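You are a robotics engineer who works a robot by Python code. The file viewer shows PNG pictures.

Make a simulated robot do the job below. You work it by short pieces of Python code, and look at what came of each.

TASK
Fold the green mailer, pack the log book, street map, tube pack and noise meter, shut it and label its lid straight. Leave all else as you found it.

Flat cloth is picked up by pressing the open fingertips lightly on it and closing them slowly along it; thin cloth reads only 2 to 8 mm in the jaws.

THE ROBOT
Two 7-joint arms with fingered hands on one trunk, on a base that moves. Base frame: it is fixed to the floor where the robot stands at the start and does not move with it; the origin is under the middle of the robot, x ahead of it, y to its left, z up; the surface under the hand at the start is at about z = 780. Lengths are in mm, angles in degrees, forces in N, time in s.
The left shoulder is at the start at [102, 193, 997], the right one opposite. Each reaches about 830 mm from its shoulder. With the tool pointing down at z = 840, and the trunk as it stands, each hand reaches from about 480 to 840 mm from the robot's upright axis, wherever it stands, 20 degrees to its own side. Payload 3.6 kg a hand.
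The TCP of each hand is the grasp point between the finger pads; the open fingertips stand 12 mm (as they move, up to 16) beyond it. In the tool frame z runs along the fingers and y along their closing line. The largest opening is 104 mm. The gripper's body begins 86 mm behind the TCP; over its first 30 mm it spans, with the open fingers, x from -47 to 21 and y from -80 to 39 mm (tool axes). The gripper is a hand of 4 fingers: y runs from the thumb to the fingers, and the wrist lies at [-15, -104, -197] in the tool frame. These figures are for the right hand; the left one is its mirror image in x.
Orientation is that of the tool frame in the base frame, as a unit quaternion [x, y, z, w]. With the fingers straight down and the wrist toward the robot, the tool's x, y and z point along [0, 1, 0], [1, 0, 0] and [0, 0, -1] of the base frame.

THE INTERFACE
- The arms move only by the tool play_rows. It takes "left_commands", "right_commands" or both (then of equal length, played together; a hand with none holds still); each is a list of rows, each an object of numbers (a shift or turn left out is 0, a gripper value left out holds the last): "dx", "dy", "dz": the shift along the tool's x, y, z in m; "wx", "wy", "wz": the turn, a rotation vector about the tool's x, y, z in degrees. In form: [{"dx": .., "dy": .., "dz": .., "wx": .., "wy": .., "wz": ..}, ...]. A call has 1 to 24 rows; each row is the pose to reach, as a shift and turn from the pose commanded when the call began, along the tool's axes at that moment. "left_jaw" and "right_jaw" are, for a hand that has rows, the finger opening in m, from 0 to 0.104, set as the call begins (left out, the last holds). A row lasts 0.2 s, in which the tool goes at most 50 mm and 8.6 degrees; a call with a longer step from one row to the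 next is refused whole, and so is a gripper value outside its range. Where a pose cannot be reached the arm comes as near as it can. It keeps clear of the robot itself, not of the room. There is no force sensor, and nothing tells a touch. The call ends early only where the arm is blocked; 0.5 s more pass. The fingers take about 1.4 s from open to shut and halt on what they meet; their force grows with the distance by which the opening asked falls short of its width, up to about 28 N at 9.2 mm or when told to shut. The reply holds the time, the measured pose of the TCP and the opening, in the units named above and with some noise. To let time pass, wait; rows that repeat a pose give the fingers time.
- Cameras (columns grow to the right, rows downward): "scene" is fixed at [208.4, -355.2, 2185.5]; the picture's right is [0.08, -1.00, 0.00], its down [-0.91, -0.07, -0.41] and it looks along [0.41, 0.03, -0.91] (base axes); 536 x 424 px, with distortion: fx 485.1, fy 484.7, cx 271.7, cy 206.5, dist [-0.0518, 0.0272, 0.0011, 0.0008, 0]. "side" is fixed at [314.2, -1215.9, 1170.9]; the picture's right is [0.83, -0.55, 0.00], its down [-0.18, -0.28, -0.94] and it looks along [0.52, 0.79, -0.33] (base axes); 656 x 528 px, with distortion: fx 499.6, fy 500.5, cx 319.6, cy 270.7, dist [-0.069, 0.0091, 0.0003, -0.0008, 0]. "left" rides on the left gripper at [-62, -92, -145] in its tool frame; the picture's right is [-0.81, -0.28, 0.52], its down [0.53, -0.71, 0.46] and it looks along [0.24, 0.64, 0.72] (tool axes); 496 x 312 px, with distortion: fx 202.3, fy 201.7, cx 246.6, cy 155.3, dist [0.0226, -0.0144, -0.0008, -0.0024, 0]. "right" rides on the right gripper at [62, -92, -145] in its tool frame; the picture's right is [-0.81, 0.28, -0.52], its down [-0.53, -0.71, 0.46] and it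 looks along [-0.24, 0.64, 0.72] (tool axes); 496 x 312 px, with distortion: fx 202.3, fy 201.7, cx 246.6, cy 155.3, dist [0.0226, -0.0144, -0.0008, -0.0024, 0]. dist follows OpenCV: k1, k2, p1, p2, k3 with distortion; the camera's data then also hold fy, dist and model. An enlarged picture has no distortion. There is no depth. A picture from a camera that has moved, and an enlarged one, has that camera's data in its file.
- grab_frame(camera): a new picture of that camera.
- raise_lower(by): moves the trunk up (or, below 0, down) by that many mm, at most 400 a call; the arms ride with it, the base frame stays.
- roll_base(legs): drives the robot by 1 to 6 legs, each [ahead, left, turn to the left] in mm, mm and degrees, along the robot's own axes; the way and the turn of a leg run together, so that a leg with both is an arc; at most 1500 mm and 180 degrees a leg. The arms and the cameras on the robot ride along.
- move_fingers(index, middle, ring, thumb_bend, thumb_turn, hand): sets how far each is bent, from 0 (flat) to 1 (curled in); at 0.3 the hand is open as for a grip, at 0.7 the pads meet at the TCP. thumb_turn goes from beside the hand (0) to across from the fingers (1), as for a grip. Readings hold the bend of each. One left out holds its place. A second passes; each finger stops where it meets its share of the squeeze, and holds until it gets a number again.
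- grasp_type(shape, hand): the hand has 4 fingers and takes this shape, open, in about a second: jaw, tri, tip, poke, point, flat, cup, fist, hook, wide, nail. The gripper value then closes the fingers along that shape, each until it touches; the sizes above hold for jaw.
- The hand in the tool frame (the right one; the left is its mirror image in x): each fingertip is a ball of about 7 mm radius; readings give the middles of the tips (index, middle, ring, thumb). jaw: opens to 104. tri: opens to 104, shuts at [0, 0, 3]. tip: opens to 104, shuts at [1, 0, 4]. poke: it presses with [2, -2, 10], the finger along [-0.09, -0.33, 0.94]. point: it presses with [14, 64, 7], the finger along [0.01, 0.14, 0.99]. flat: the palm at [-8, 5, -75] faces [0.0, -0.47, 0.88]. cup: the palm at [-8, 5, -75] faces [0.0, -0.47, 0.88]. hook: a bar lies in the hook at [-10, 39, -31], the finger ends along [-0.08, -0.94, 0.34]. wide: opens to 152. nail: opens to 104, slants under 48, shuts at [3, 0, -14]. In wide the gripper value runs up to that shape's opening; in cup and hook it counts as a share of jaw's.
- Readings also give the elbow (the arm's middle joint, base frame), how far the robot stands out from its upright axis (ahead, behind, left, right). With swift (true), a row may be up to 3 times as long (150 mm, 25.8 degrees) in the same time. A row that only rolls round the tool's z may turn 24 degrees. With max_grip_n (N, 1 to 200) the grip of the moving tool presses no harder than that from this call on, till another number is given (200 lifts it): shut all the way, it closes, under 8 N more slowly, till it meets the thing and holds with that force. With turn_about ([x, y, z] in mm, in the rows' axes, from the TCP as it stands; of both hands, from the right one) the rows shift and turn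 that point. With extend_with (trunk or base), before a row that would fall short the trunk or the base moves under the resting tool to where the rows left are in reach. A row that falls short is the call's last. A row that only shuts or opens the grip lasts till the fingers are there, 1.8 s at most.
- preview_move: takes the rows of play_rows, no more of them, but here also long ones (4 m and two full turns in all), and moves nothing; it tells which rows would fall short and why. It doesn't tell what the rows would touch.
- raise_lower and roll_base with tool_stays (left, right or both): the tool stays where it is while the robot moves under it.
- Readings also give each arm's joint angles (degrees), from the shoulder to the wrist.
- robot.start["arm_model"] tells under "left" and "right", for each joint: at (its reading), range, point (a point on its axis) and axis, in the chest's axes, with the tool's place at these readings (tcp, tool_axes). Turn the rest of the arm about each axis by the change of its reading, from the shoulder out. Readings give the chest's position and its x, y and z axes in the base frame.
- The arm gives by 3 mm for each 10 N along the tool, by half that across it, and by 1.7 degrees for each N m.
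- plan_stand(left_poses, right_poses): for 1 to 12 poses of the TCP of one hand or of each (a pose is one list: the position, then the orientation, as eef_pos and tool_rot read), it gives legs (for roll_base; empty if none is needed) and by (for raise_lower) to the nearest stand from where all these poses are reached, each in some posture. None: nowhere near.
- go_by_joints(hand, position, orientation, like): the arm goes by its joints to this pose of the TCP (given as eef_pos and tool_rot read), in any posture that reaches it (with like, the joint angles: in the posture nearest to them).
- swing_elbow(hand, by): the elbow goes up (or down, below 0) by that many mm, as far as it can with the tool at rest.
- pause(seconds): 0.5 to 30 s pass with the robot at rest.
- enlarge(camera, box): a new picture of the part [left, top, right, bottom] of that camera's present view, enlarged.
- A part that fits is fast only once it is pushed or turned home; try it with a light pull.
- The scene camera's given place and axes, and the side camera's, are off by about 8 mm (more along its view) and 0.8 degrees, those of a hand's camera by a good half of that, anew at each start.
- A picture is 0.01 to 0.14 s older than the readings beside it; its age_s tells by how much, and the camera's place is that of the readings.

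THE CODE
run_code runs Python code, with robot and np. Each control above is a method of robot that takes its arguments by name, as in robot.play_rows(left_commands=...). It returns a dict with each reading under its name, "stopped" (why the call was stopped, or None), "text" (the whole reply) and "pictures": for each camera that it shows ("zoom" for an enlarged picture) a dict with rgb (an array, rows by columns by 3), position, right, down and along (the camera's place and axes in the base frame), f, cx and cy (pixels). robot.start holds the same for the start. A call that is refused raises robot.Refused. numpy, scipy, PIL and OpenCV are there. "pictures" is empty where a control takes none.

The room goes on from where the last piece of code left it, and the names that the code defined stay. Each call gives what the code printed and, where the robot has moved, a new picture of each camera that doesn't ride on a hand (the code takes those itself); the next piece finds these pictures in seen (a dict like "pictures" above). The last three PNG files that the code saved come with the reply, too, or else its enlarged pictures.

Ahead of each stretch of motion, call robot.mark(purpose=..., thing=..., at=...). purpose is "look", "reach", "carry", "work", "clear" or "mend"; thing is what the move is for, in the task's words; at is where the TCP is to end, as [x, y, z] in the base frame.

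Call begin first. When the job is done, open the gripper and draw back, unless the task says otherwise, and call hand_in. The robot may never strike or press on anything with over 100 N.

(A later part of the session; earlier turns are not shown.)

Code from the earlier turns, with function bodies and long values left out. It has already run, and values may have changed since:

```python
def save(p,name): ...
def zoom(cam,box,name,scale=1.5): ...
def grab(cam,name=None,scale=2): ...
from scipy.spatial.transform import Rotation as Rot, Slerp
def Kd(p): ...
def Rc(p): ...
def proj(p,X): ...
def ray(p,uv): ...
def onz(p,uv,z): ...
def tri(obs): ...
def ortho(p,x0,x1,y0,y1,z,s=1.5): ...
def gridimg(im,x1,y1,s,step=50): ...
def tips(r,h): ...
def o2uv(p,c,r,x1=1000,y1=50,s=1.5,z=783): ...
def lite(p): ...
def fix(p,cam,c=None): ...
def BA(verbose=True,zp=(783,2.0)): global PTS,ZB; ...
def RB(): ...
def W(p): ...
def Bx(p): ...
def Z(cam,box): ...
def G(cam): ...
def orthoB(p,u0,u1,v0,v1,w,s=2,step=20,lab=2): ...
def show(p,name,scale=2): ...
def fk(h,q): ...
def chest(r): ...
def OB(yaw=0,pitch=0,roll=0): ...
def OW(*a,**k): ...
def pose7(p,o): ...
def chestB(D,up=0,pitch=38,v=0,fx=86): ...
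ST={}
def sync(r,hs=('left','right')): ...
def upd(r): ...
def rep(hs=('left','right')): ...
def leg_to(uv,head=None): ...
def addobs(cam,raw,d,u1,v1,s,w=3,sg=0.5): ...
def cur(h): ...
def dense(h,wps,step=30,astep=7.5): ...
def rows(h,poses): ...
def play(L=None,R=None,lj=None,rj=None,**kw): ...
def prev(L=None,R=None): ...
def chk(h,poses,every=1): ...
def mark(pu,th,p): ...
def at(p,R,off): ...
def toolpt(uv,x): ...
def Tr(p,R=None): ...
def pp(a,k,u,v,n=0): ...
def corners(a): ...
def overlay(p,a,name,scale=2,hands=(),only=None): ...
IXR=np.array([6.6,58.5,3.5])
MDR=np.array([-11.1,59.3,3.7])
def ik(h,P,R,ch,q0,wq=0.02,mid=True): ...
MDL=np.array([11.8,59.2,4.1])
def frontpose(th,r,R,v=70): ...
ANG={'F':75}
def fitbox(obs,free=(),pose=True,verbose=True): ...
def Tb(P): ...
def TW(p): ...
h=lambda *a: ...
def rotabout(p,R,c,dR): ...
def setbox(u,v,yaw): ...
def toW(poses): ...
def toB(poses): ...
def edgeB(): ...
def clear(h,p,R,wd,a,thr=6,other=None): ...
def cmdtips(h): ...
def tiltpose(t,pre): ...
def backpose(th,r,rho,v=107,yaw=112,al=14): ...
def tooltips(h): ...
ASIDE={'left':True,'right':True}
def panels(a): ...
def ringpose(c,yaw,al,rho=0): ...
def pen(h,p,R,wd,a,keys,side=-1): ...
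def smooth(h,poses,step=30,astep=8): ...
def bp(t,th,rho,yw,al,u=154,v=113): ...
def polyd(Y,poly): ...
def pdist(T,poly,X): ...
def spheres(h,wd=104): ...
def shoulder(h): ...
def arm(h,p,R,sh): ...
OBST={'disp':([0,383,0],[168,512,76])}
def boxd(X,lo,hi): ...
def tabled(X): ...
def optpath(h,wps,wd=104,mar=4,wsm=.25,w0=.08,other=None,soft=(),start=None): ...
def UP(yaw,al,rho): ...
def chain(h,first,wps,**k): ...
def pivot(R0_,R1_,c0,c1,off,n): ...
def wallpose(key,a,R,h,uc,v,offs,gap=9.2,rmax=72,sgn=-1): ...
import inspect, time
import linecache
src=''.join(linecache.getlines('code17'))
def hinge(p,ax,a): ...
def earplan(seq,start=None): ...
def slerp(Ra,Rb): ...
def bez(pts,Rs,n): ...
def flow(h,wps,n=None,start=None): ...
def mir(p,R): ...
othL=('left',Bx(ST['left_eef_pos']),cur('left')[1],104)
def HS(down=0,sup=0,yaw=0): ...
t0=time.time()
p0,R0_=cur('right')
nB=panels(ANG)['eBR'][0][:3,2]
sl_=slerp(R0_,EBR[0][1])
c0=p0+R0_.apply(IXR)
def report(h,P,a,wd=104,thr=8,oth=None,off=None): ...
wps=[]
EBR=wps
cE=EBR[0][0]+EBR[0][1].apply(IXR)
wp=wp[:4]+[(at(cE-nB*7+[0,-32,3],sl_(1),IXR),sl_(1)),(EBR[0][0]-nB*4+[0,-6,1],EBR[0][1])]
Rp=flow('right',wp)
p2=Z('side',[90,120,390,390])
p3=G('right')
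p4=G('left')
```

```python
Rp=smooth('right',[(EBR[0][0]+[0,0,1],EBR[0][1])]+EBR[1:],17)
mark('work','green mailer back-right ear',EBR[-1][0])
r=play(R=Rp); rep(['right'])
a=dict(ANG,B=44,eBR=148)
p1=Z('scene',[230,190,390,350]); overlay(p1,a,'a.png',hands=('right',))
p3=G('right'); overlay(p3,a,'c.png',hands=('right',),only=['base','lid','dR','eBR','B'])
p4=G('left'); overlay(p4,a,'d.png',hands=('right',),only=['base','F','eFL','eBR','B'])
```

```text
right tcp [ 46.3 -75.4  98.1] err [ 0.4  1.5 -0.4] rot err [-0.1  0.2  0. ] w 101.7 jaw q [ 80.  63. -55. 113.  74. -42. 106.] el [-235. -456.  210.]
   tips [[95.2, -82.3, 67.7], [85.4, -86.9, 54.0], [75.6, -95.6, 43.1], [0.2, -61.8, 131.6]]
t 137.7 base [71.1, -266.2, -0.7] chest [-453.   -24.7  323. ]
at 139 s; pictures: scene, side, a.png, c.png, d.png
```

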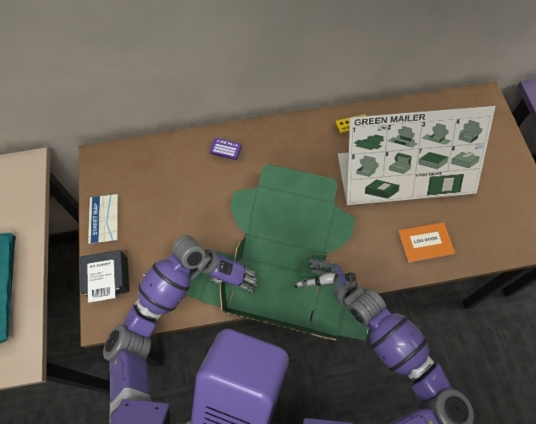

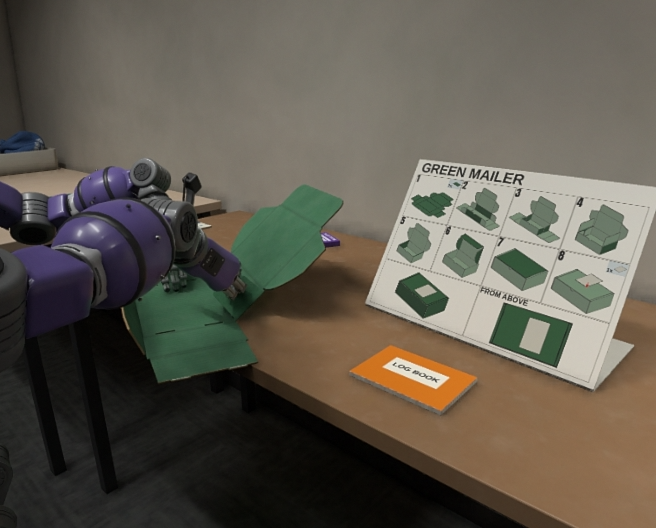

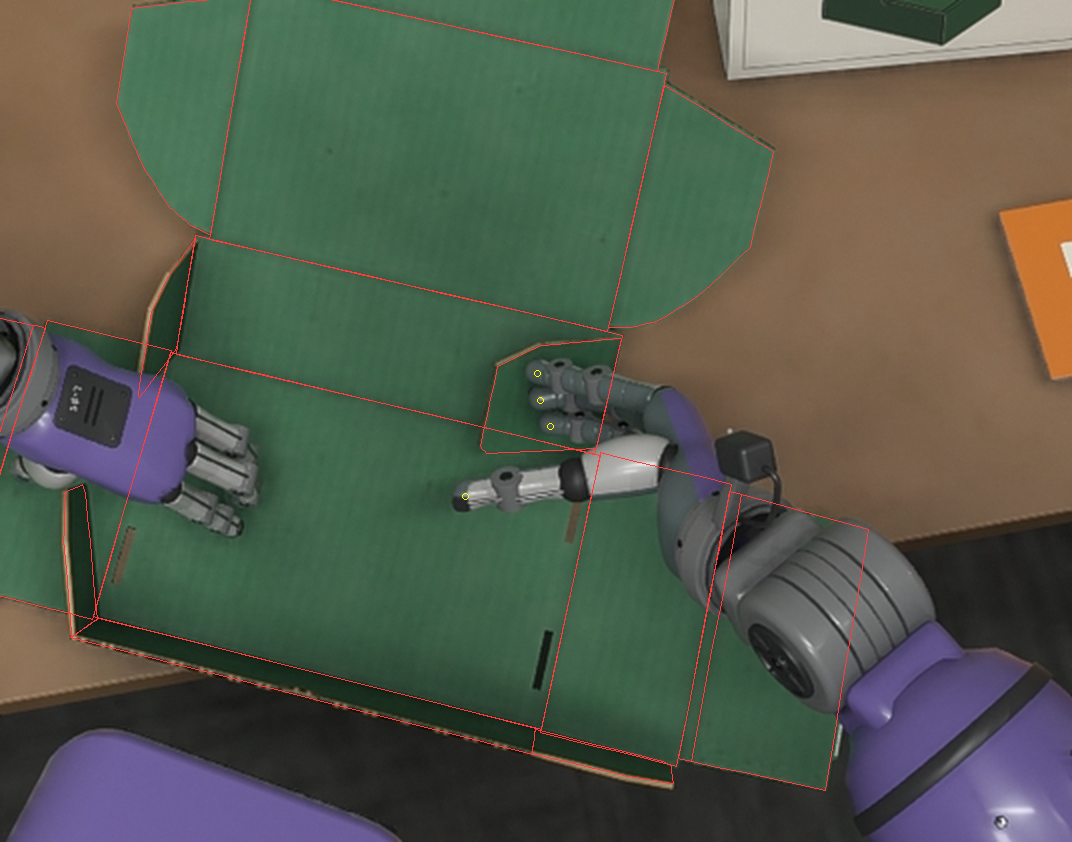

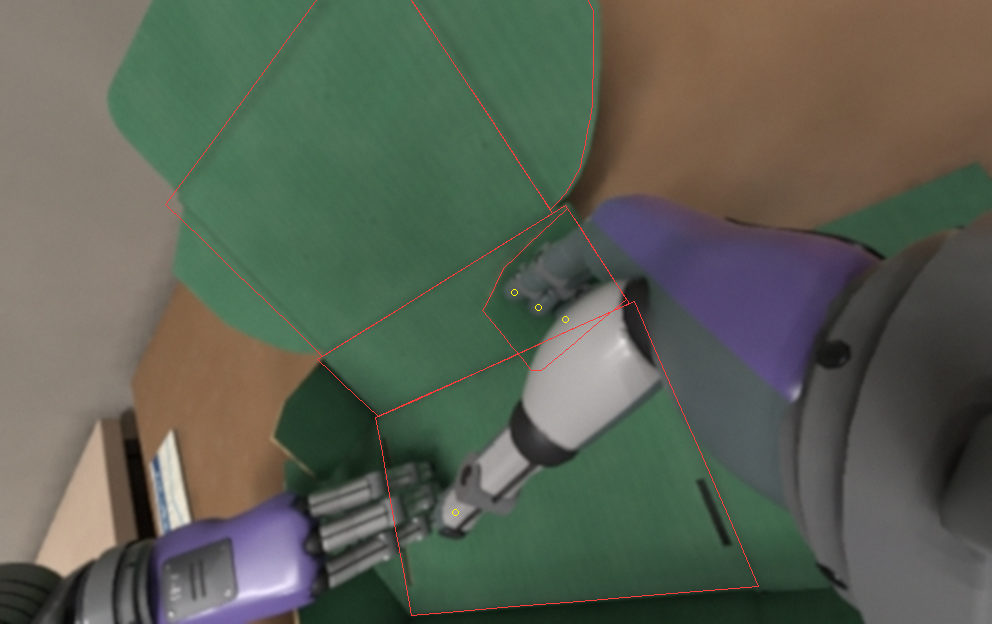

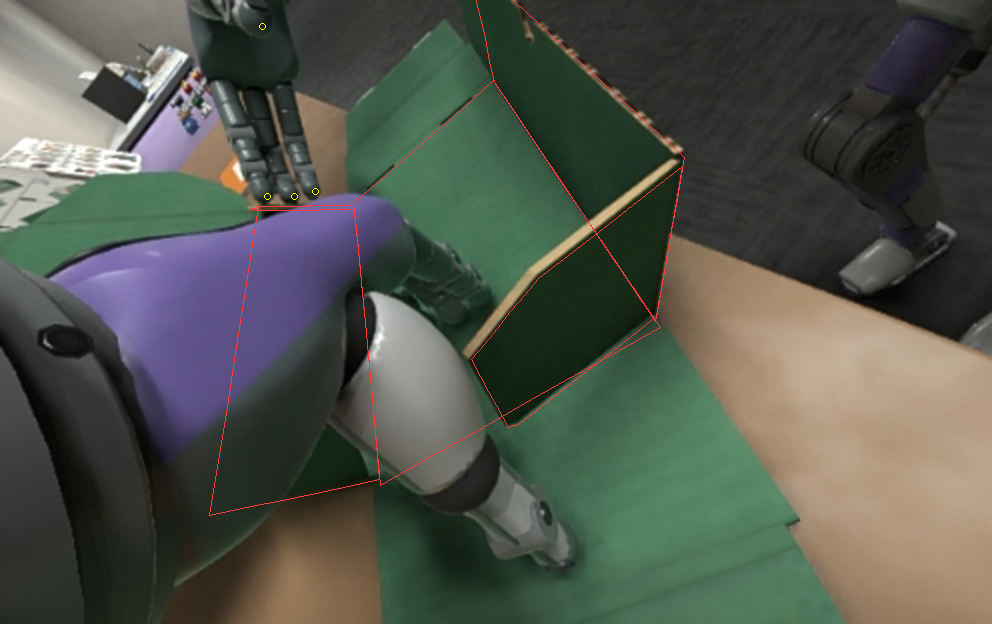

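```python
ANG.update(B=49,eBR=88)
wps=[]
for ph,F,dn,sup,yw in[(0,69,8,-8,-8),(22,72,8,-8,-6),(48,72,10,-8,-4),(75,70,12,-6,0),(100,68,14,-4,2),(120,66,15,-2,6),(137,65,16,0,10),(151,64,16,0,12)]:
    a=dict(ANG,eFR=ph,F=F); wps.append(dict(a=a,c=pp(a,'eFR',-79-44,-123.3-52,-9.5),off=MDR,R=HS(dn,sup,yw),touch=['eFR']))
EFR=optpath('right',wps,other=othL,w0=.15)
REL=smooth('right',[EBR[6],EBR[5],EBR[4],EBR[3]],24)
nF=panels(ANG)['F'][0][:3,2]; sl_=slerp(EBR[3][1],EFR[0][1]); cE=EFR[0][0]+EFR[0][1].apply(MDR); print(cE,(REL[-1][0]+REL[-1][1].apply(MDR)))
wp=[(at([35,-190,66],sl_(.2),MDR),sl_(.2)),(at([-70,-226,56],sl_(.65),MDR),sl_(.65)),(at([-122,-212,44],sl_(.95),MDR),sl_(.95)),(EFR[0][0]-nF*9+[0,-4,3],EFR[0][1])]
Rp=REL+flow('right',wp,start=REL[-1]); report('right',Rp[len(REL)-1:],ANG,oth=othL); chk('right',Rp+EFR,3); prev(R=Rp)
```

```text
0 [-164. -173.   38.] z [ 0.1  1.  -0.1] y [ 1.  -0.1  0.2] wr [-282. -362.   23.] D 348 q6 38 disp 757 eFR/ix0:-1
1 [-143. -174.   46.] z [ 0.1  1.  -0.1] y [ 1.  -0.1  0.2] wr [-257. -365.   32.] D 352 q6 38 disp 752 eFR/ix0:-1
2 [-122. -166.   54.] z [ 0.   1.  -0.1] y [ 1.  -0.   0.2] wr [-231. -361.   42.] D 354 q6 37 disp 742 eFR/ix0:-2
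3 [-109. -149.   62.] z [ 0.   1.  -0.1] y [1.  0.  0.1] wr [-211. -348.   57.] D 348 q6 35 disp 729 eFR/ix0:-2
4 [-106. -129.   68.] z [-0.   1.  -0.2] y [1.  0.1 0.1] wr [-201. -331.   76.] D 335 q6 32 disp 716 eFR/ix0:-1
5 [-111. -113.   70.] z [-0.1  1.  -0.2] y [1.  0.1 0.1] wr [-197. -317.   90.] D 322 q6 32 disp 706 eFR/ix0:0
6 [-118. -101.   68.] z [-0.1  1.  -0.2] y [1.  0.1 0. ] wr [-197. -308.   97.] D 315 q6 33 disp 699 eFR/md0:1
7 [-127.  -92.   65.] z [-0.1  1.  -0.3] y [1.  0.2 0. ] wr [-201. -301.   97.] D 310 q6 33 disp 696 eFR/rg0:-0
[-103.6 -175.3   39.4] [  66.6 -152.    63.9]
0 [  27. -149.  109.] [  67. -152.   64.] D 407 q6 71 ballT 202 
1 [   1. -178.  106.] [  46. -180.   66.] D 386 q6 67 ballT 232 
2 [ -29. -196.  100.] [  21. -198.   66.] D 365 q6 62 ballT 265 
3 [ -65. -211.   92.] [ -11. -213.   63.] D 347 q6 57 ballT 304 
4 [-102. -222.   82.] [ -45. -223.   59.] D 336 q6 53 ballT 342 
5 [-133. -225.   71.] [ -75. -226.   55.] D 334 q6 48 ballT 372 
6 [-165. -220.   58.] [-105. -222.   49.] D 337 q6 45 ballT 398 
7 [-182. -211.   45.] [-122. -213.   44.] D 348 q6 45 ballT 406 
8 [-172. -177.   37.] [-112. -179.   39.] D 347 q6 39 ballT 383 eFR/ix0:6
0 [ 41. -86. 104.] e 0.0 [ 79.  65. -53. 113.  78. -43. 102.] el [-244. -463.  218.] wr [ -41. -256.  225.]
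3 [  28. -123.  112.] e 0.0 [ 74.  70. -47. 111.  95. -44.  84.] el [-266. -480.  230.] wr [ -37. -302.  229.]
6 [   1. -178.  106.] e 0.0 [ 58.  82. -39. 112. 119. -32.  54.] el [-314. -508.  264.] wr [ -69. -366.  205.]
9 [-102. -222.   82.] e 0.0 [ 144.  112. -143.  123.  163.  -22.  -17.] el [-446. -518.  254.] wr [-205. -413.  132.]
10 [-133. -225.   71.] e 7.0 [ 145.  121. -146.  125.  163.  -26.  -28.] el [-493. -504.  235.] wr [-245. -418.  113.]
11 [-165. -220.   58.] e 22.6 [ 142.  129. -146.  127.  163.  -30.  -37.] el [-532. -488.  230.] wr [-282. -419.  102.]
12 [-182. -211.   45.] e 43.0 [ 141.  133. -146.  128.  163.  -33.  -44.] el [-554. -476.  228.] wr [-303. -418.   98.]
13 [-172. -177.   37.] e 67.3 [ 139.  128. -146.  133.  163.  -26.  -45.] el [-534. -490.  239.] wr [-290. -394.  114.]
14 [-164. -173.   38.] e 69.8 [ 140.  127. -146.  133.  163.  -24.  -44.] el [-524. -494.  239.] wr [-283. -390.  118.]
15 [-143. -174.   46.] e 67.1 [ 143.  123. -146.  132.  163.  -22.  -40.] el [-505. -501.  237.] wr [-263. -390.  123.]
16 [-122. -166.   54.] e 67.1 [ 145.  118. -146.  132.  163.  -18.  -35.] el [-476. -510.  242.] wr [-240. -382.  134.]
17 [-109. -149.   62.] e 65.2 [ 145.  111. -146.  133.  163.  -13.  -30.] el [-441. -518.  253.] wr [-220. -365.  147.]
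18 [-106. -129.   68.] e 60.1 [ 145.  104. -146.  135.  163.   -8.  -27.] el [-407. -523.  267.] wr [-208. -343.  158.]
19 [-111. -113.   70.] e 54.0 [ 144.   99. -146.  136.  163.   -4.  -25.] el [-381. -523.  278.] wr [-202. -326.  163.]
20 [-118. -101.   68.] e 50.9 [ 144.   95. -146.  137.  163.   -2.  -24.] el [-363. -522.  285.] wr [-200. -315.  166.]
21 [-127.  -92.   65.] e 50.6 [ 143.   94. -146.  138.  163.   -1.  -25.] el [-355. -521.  288.] wr [-202. -307.  166.]
every row is in reach
right fingertips at the last pose, as now bent (base frame): [[439.0, -469.0, 835.0], [444.0, -473.0, 818.0], [447.0, -478.0, 802.0], [330.0, -444.0, 804.0]]
at 141 s; pictures: scene, side
```

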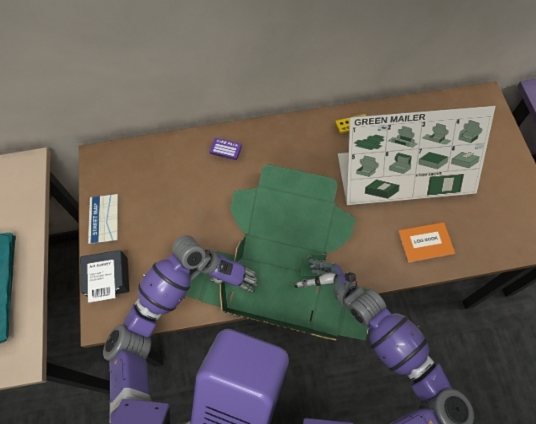

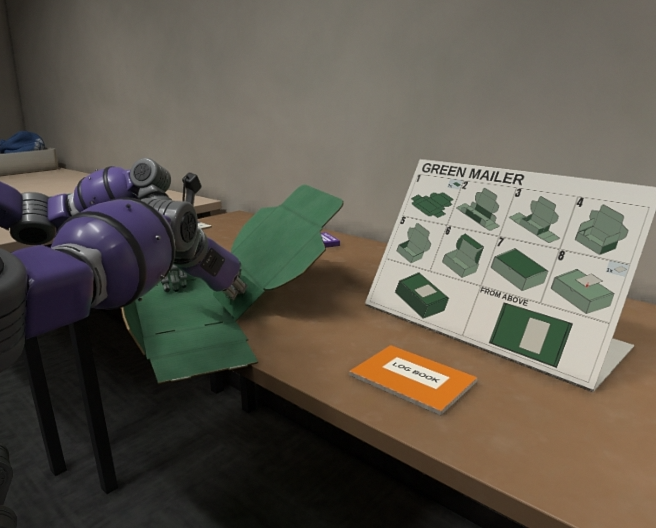

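```python
mark('reach','green mailer front-right ear',EFR[0][0])
r=play(R=Rp); rep(['right'])
e=np.linalg.norm(Bx(ST['right_eef_pos'])-Rp[-1][0]); print(e)
if not r['stopped'] and e<5:
    mark('work','green mailer front-right ear',EFR[-1][0])
    r=play(R=smooth('right',[(EFR[0][0]+[0,0,2],EFR[0][1])]+[(q+[0,0,2],Rq) for q,Rq in EFR[1:]],17)); rep(['right'])
a=dict(ANG,F=64,eFR=151)
p1=Z('scene',[230,220,390,380]); overlay(p1,a,'a.png',hands=('right',))
p3=G('right'); overlay(p3,a,'c.png',hands=('right',),only=['base','F','eFR','eBR','B'])
p4=G('left'); overlay(p4,a,'d.png',hands=('right',),only=['base','F','eFL','eBR','eFR'])
```

```text
right tcp [-170.4 -176.5   34.9] err [ 2.   0.5 -2.3] rot err [ 0.2  0.2 -0.1] w 103.3 jaw q [ -8.  11.  27. 120. 121. -56. -21.] el [-569. -315.   66.]
   tips [[-115.2, -177.4, 52.0], [-110.4, -178.9, 36.4], [-107.0, -184.9, 20.8], [-227.1, -169.7, 21.9]]
t 145.8 base [71.1, -266.2, -0.7] chest [-452.9  -24.7  323.1]
3.107462470214154
right tcp [-126.5  -93.7   66.7] err [ 0.6 -1.2 -0.5] rot err [ 0.2 -0.2 -0.2] w 102.0 jaw q [  5.  35.   8. 130.  98. -40.  16.] el [-471. -407.   76.]
   tips [[-70.5, -80.8, 73.4], [-66.8, -83.0, 58.2], [-64.8, -91.5, 42.1], [-184.5, -100.5, 63.5]]
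t 148.9 base [71.1, -266.2, -0.7] chest [-451.9  -25.   323.9]
at 151 s; pictures: scene, side, a.png, c.png, d.png
```

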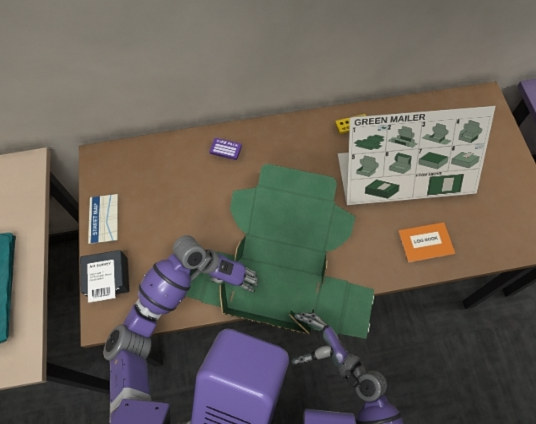

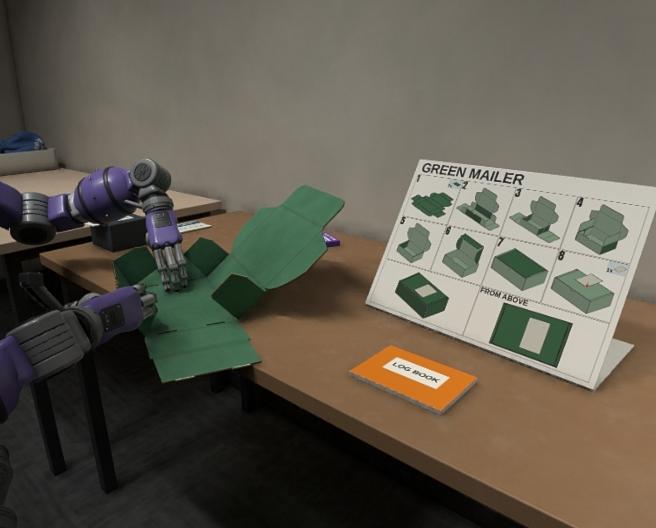

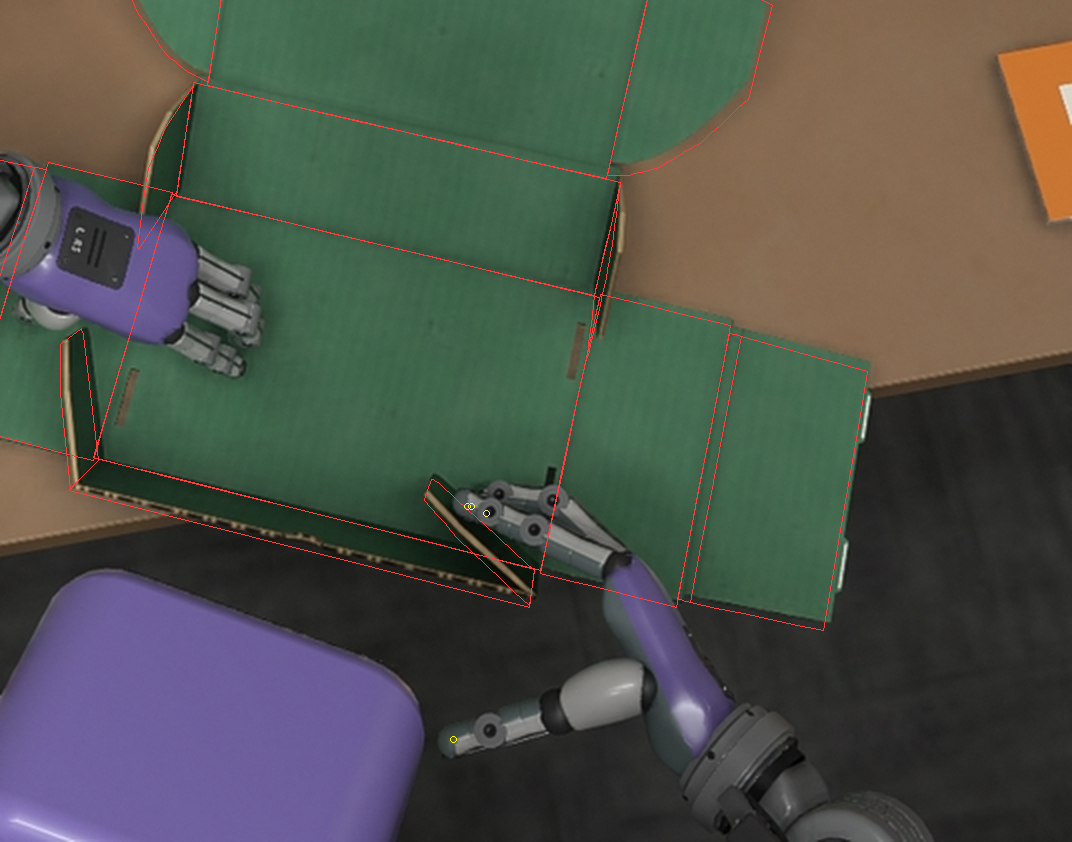

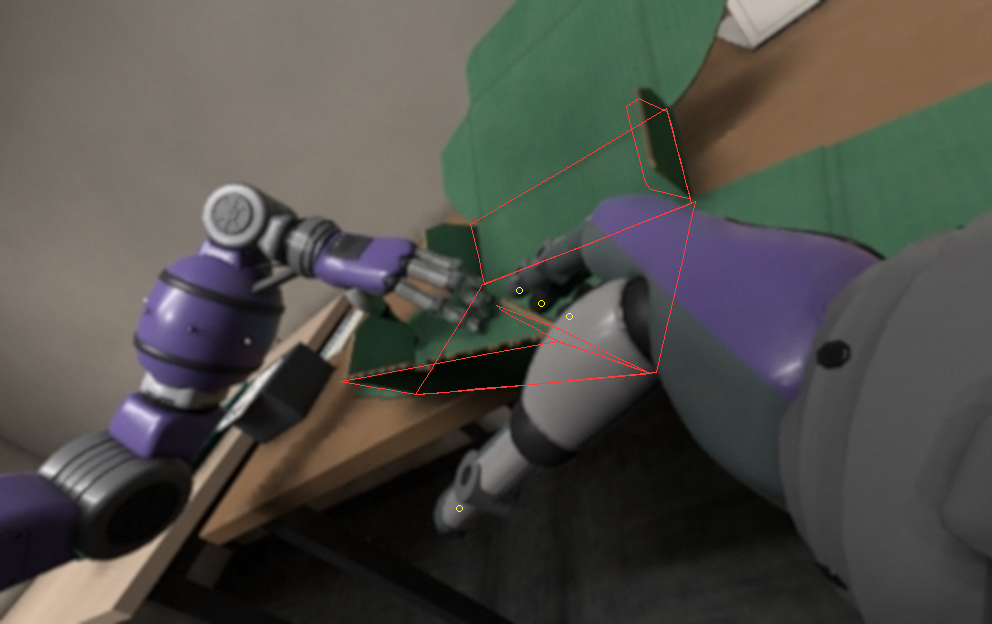

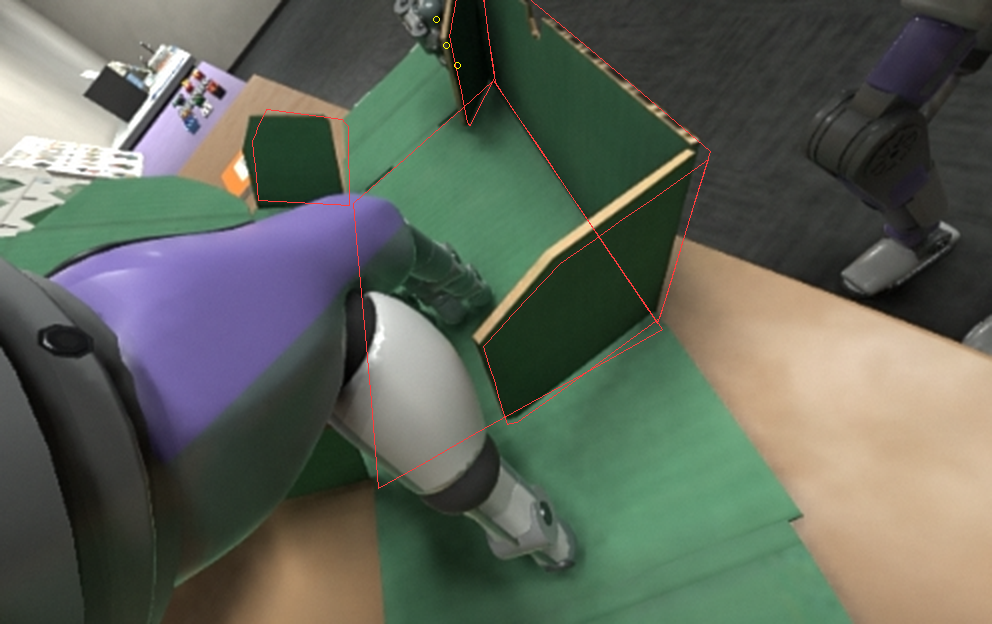

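```python
p2=Z('side',[90,170,360,390])
ANG.update(F=66,eFR=149,B=44,eBR=83,eFL=72)
obs=[(p1,h(871,363),'iR',73.3,-280.6),(p1,h(830,622),'iR',-73.3,-280.6),(p1,h(733,320),'oR',80.5,-201.5),(p1,h(77,485),'F',-155,123.3,0),(p1,h(532,597),'F',-155,-123.3,0),(p1,h(427,493),'eFR',-137,-197.4,0),(p1,h(66,340),'eFL',-137,197.4,0),
(p1,h(621,250),'eBR',137,-197.4,0),(p1,h(604,335),'eBR',87,-197.4,0),(p1,h(194,84),'B',154.5,123.3,0),(p1,h(621,180),'B',154.5,-123.3,0),(p1,h(152,146),'eBL',137,197.4,0),(p1,h(127,396),'base',-42,119.3),(p1,h(576,351),'base',42,-119.3),
(p4,h(478,341),'eFL',-137,197.4,0),(p4,h(696,145),'F',-155,123.3,0),(p4,h(247,117),'eBR',137,-197.4,0)][:-1]
fitbox(obs,['F','eFR','B','eBR','eFL','eBL','oR'])
overlay(p1,ANG,'a.png',hands=('right',)); overlay(p2,ANG,'b.png',hands=('right',)); rep()
```

```text
box in table frame [-39. -41.   0.] yaw -23.7 {'F': 67.5, 'tilt': 0.0, 'B': 40.2, 'lid': -0.8, 'oL': 0.0, 'eBL': 85.4, 'rx': 0.0, 'ry': 0.0, 'dz': 0.0, 'eBR': 84.2, 'oR': 3.0, 'eFR': 151.4, 'eFL': 72.0} res mm [-0.1 -0.6  0.2  0.8 -0.6  0.  -1.7  0.8  1.9  0.4  0.9  0.7  0.9  0.4  0.3  1.2 -0.7  0.9  1.2 -3.4  0.2 -4.4 -0.1  0.4 -0.5  2.6 -0.6  1.7 -0.4  1.7  0.1
  0.7]
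left tcp [ -7.4 123.7  15.4] err [ 1.5 -1.7  3.6] rot err [-1.6 -0.7  0.1] w 95.7 jaw q [ 78.  26. -36.  88.  76. -91. -57.] el [-260.  326.  128.]
   tips [[-11.7, 64.5, 10.1], [5.3, 63.7, 11.4], [22.1, 66.1, 15.6], [-8.3, 183.2, 16.2]]
right tcp [-126.9  -91.3   66.7] err [ 0.6 -1.2 -0.5] rot err [ 0.2 -0.2 -0.2] w 102.0 jaw q [  5.  35.   8. 130.  98. -40.  16.] el [-475. -401.   76.]
   tips [[-70.8, -79.2, 73.4], [-67.1, -81.4, 58.2], [-65.3, -89.9, 42.1], [-185.1, -97.5, 63.5]]
t 148.9 base [71.1, -266.2, -0.7] chest [-451.5  -18.9  323.9]
at 153 s; pictures: a.png, b.png
```

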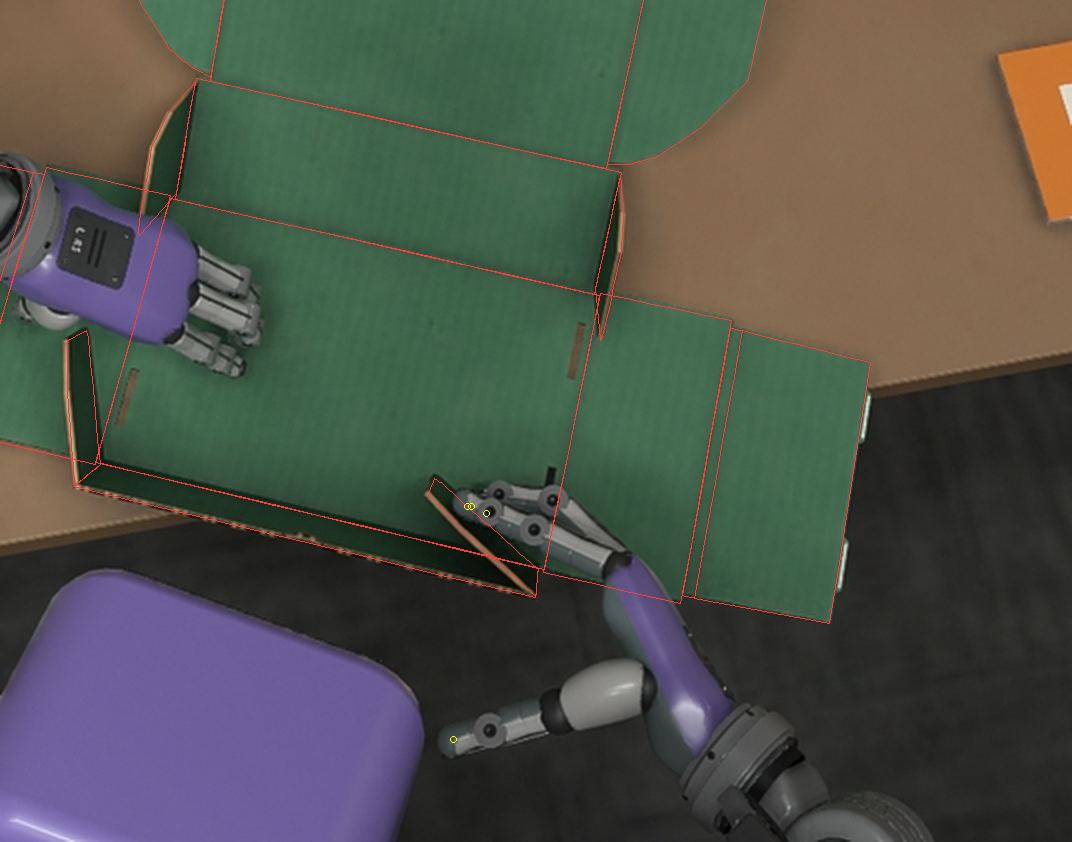

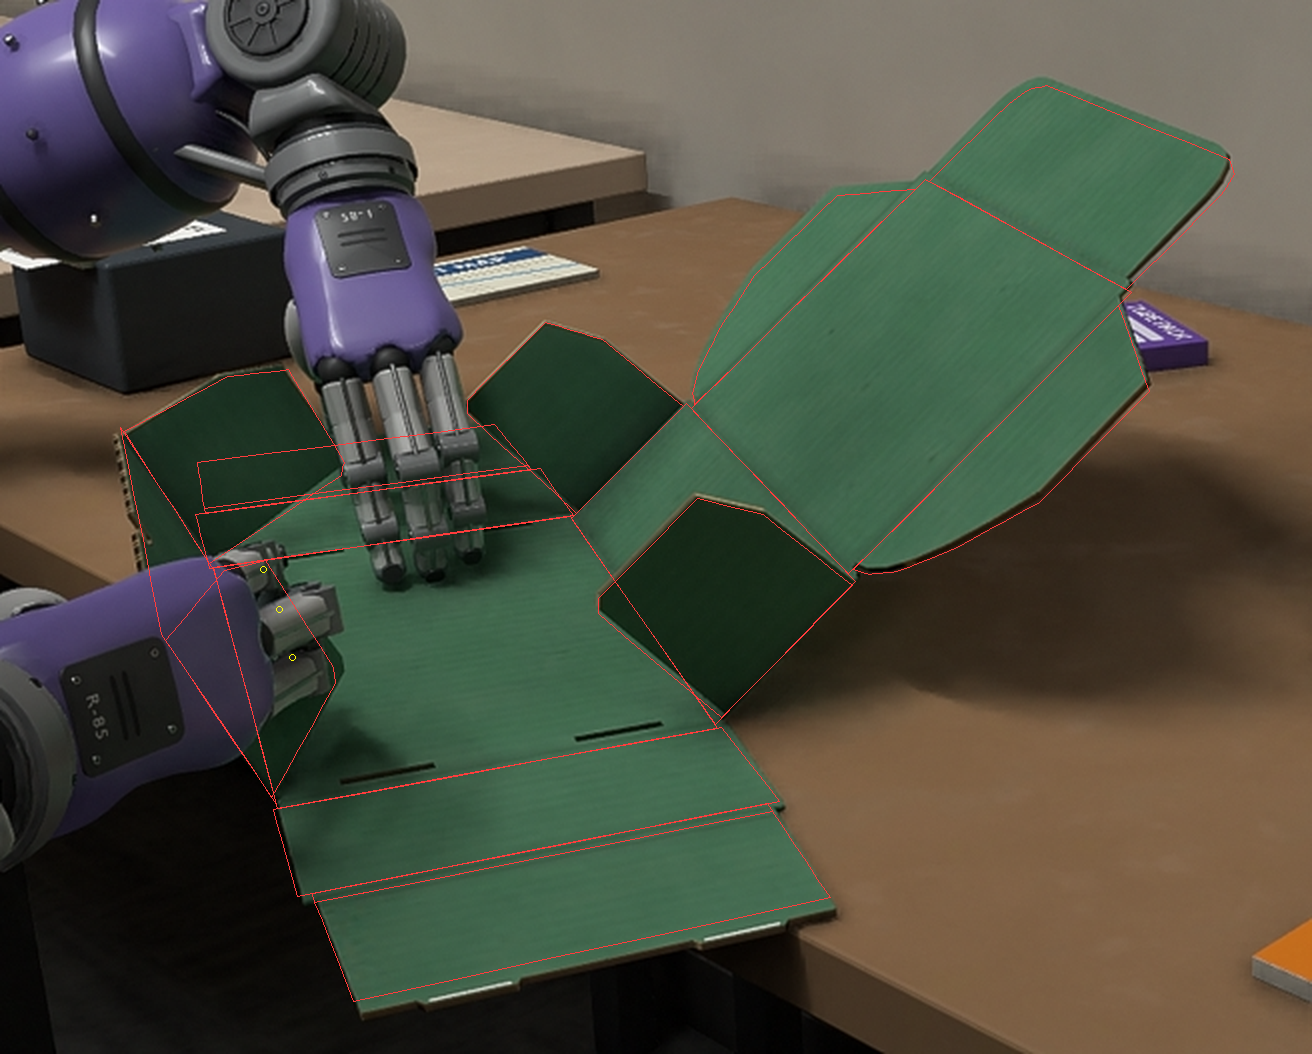

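```python
ANG['oR']=0
obs2=obs+[(p2,h(836,910),'iR',73.3,-280.6),(p2,h(361,1015),'iR',-73.3,-280.6),(p2,h(1150,384),'dR',279,-180,0),(p2,h(836,193),'dL',279,180),(p2,h(697,496),'eBR',137,-197.4,0),(p2,h(546,322),'eBL',137,197.4,0),(p2,h(388,773),'base',-42,-119.3),(p2,h(618,731),'base',42,-119.3)]
obs2=[o for i,o in enumerate(obs2) if i not in (9,10)]
fitbox(obs2,['F','eFR','B','eBR','eFL','eBL','oR'])
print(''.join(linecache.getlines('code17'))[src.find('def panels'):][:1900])
print(edgeB(), shoulder('right'))
```

```text
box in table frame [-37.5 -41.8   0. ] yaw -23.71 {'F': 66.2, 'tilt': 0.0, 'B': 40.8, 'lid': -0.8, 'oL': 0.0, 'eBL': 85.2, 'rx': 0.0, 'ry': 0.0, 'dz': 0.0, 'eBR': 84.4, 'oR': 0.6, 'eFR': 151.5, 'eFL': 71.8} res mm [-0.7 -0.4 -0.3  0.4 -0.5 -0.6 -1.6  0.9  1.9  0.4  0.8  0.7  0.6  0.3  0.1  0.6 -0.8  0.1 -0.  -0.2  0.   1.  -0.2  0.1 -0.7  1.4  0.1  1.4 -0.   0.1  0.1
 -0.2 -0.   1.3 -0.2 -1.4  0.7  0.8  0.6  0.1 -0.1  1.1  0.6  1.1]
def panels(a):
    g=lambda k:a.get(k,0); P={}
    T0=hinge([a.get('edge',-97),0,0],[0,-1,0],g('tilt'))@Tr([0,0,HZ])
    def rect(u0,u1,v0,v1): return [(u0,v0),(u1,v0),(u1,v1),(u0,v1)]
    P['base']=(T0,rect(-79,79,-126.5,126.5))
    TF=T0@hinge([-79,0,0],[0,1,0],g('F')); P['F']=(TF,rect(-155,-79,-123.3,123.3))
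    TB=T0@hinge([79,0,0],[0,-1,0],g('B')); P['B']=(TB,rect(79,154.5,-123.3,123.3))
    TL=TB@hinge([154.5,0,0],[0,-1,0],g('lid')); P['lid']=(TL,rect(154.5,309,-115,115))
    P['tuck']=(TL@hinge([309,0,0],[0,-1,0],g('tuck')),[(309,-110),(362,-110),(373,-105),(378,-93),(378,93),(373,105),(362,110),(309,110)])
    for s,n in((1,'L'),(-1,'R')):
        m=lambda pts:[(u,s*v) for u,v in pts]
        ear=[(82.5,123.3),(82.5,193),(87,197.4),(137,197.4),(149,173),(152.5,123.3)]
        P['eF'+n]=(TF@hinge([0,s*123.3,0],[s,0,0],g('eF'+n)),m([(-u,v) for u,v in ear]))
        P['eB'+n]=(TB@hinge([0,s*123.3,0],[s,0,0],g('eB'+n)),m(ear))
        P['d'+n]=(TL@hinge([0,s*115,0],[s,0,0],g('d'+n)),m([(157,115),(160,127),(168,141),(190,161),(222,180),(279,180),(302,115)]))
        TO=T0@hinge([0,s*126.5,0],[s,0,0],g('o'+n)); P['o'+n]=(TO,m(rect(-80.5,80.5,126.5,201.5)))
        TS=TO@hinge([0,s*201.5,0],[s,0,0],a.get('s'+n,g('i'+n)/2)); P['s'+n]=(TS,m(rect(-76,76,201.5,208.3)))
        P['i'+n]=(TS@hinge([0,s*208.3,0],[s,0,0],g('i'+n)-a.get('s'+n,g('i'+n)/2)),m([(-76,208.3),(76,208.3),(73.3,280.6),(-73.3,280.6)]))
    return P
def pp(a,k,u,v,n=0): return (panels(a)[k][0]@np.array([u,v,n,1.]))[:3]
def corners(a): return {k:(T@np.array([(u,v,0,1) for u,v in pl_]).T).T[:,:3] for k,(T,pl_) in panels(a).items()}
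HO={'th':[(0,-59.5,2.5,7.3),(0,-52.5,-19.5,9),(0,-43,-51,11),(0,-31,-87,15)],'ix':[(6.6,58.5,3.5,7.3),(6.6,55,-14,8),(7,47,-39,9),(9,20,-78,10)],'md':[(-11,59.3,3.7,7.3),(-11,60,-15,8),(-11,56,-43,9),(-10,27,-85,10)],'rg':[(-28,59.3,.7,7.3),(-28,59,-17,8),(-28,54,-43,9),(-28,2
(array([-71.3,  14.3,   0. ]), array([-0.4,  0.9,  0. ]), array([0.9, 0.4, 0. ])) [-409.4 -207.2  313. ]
at 153 s; pictures: none, as the robot has not moved
```

```python
RGR=np.array([-27.8,59.5,0.3]); OFR=[IXR,MDR,RGR]
def place(a,R,rho,u,offs=OFR,key='iR',gap=8.8):
    "fingertips on the outer side of the inner wall; middle tip rho from the 2nd crease, at u"
    T=panels(a)[key][0]; M=T[:3,:3]; loc=[M.T@R.apply(o-offs[1]) for o in offs]; top=max(l[2] for l in loc); s=-1 if key[-1]=='R' else 1
    c=(T@np.array([u,s*(208.3+rho),-gap-top,1]))[:3]; return at(c,R,offs[1]),R
def tipsin(a,q,R,key='iR',offs=OFR):
    T=panels(a)[key][0]; Y=np.array([(q+R.apply(o)-T[:3,3])@T[:3,:3] for o in offs]); Y[:,1]=np.abs(Y[:,1])-208.3; return Y
ANG.update(F=68,eFR=88,oR=0,iR=0)
UPS=[];UPA=[]
for th,al,dn,rho in [(0,0,-8,44),(14,8,-6,42),(28,17,-4,38),(42,26,-2,35),(56,33,0,33),(68,33,7,33),(79,30,15,33),(88,26,20,33)]:
    a=dict(ANG,oR=th,iR=al,eBR=max(84,th+4),eFR=max(88,th+4)); R=HS(dn,0,6); UPS.append(place(a,R,rho,-12)); UPA.append(a); print(tipsin(a,*UPS[-1]).round().tolist())
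report('right',UPS,UPA,oth=othL)
REL=smooth('right',[(q+[0,0,2],Rq) for q,Rq in (EFR[6],EFR[5],EFR[4],EFR[3])],24)
sl_=slerp(EFR[3][1],UPS[0][1]); cE=UPS[0][0]+UPS[0][1].apply(MDR); print(cE)
wp=[(at([-72,-200,52],sl_(.3),MDR),sl_(.3)),(at([-100,-243,22],sl_(.7),MDR),sl_(.7)),(at([-98,-252,-38],sl_(1),MDR),sl_(1)),(at([-55,-252,-42],sl_(1),MDR),sl_(1)),(at(cE+[-8,0,-8],sl_(1),MDR),sl_(1))]
Rp=REL+flow('right',wp,start=REL[-1]); report('right',Rp[len(REL)-1:],ANG,oth=othL,thr=12); prev(R=Rp+UPS)
```

```text
[[-13.0, 47.0, -9.0], [-12.0, 44.0, -26.0], [-12.0, 45.0, -43.0]]
[[-13.0, 51.0, -9.0], [-12.0, 42.0, -24.0], [-12.0, 37.0, -41.0]]
[[-13.0, 52.0, -9.0], [-12.0, 38.0, -20.0], [-12.0, 28.0, -34.0]]
[[-13.0, 52.0, -9.0], [-12.0, 35.0, -15.0], [-12.0, 20.0, -23.0]]
[[-13.0, 51.0, -9.0], [-12.0, 33.0, -9.0], [-11.0, 16.0, -12.0]]
[[-13.0, 51.0, -10.0], [-12.0, 33.0, -9.0], [-11.0, 16.0, -11.0]]
[[-13.0, 51.0, -10.0], [-12.0, 33.0, -9.0], [-11.0, 16.0, -11.0]]
[[-13.0, 51.0, -10.0], [-12.0, 33.0, -9.0], [-11.0, 16.0, -11.0]]
0 [ -70. -264.  -14.] [ -12. -252.  -25.] D 518 q6 74 ballT 273 iR/ix0:-0
1 [ -70. -265.   26.] [ -12. -254.   15.] D 487 q6 70 ballT 282 iR/ix0:0
2 [ -71. -250.   64.] [ -12. -239.   54.] D 451 q6 64 ballT 287 iR/ix0:-0
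3 [ -71. -223.   95.] [ -12. -213.   84.] D 414 q6 58 ballT 287 iR/ix0:-0
4 [ -71. -190.  114.] [ -12. -180.  103.] D 383 q6 51 ballT 283 iR/ix0:-0
5 [ -71. -166.  124.] [ -12. -158.  112.] D 354 q6 48 ballT 282 iR/md0:0
6 [ -71. -145.  128.] [ -12. -138.  116.] D 327 q6 47 ballT 280 iR/md0:0
7 [ -71. -128.  129.] [ -12. -122.  117.] D 311 q6 47 ballT 276 iR/md0:0
[ -12.  -252.3  -24.6]
0 [-109. -149.   64.] [ -49. -146.   61.] D 351 q6 36 ballT 312 eFR/ix0:10
1 [-123. -184.   61.] [ -62. -180.   57.] D 369 q6 45 ballT 331 
2 [-139. -217.   54.] [ -79. -211.   48.] D 391 q6 55 ballT 348 
3 [-158. -247.   36.] [ -98. -239.   28.] D 422 q6 64 ballT 364 
4 [-159. -259.    1.] [-100. -249.   -8.] D 461 q6 70 ballT 357 
5 [-155. -263.  -28.] [ -96. -252.  -39.] D 493 q6 75 ballT 345 
6 [-114. -263.  -32.] [ -56. -252.  -42.] D 511 q6 75 ballT 309 
7 [ -78. -264.  -22.] [ -20. -252.  -33.] D 520 q6 75 ballT 279 iR/ix0:8
every row is in reach
right fingertips at the last pose, as now bent (base frame): [[555.0, -429.0, 913.0], [555.0, -434.0, 896.0], [555.0, -443.0, 882.0], [437.0, -426.0, 908.0]]
at 155 s; pictures: scene, side
```

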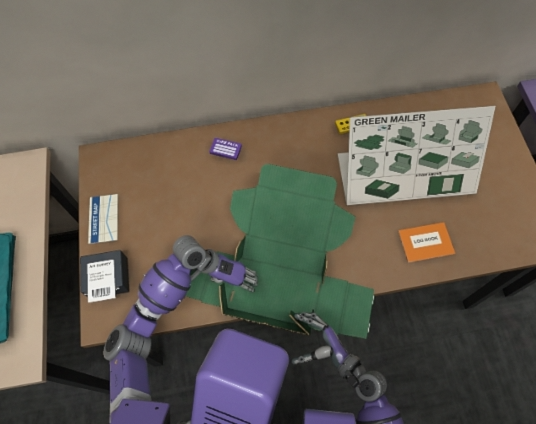

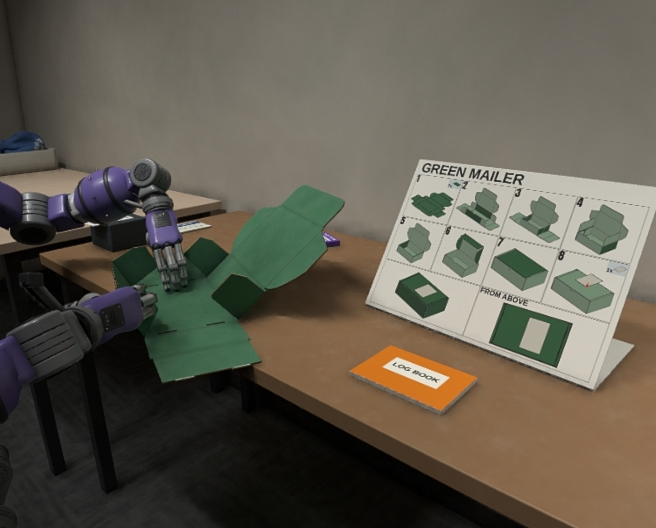

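```python
mark('reach','green mailer right side wall',UPS[0][0])
r=play(R=Rp); rep(['right'])
p1=Z('scene',[230,220,390,380]); overlay(p1,ANG,'a.png',hands=('right',))
p2=Z('side',[60,200,330,420]); overlay(p2,ANG,'b.png',hands=('right',))
```

```text
right tcp [ -75.4 -264.2  -21.9] err [ 3.  -0.5  0.2] rot err [-0.   0.   0.1] w 101.9 jaw q [ 22.  29.  19.  71. 132. -80. -14.] el [-407. -366.   43.]
   tips [[-16.7, -255.7, -15.8], [-17.5, -252.8, -32.5], [-16.1, -254.1, -49.9], [-133.9, -268.2, -21.7]]
t 157.7 base [71.1, -266.2, -0.7] chest [-453.3  -18.9  323.9]
at 159 s; pictures: scene, side, a.png, b.png
```

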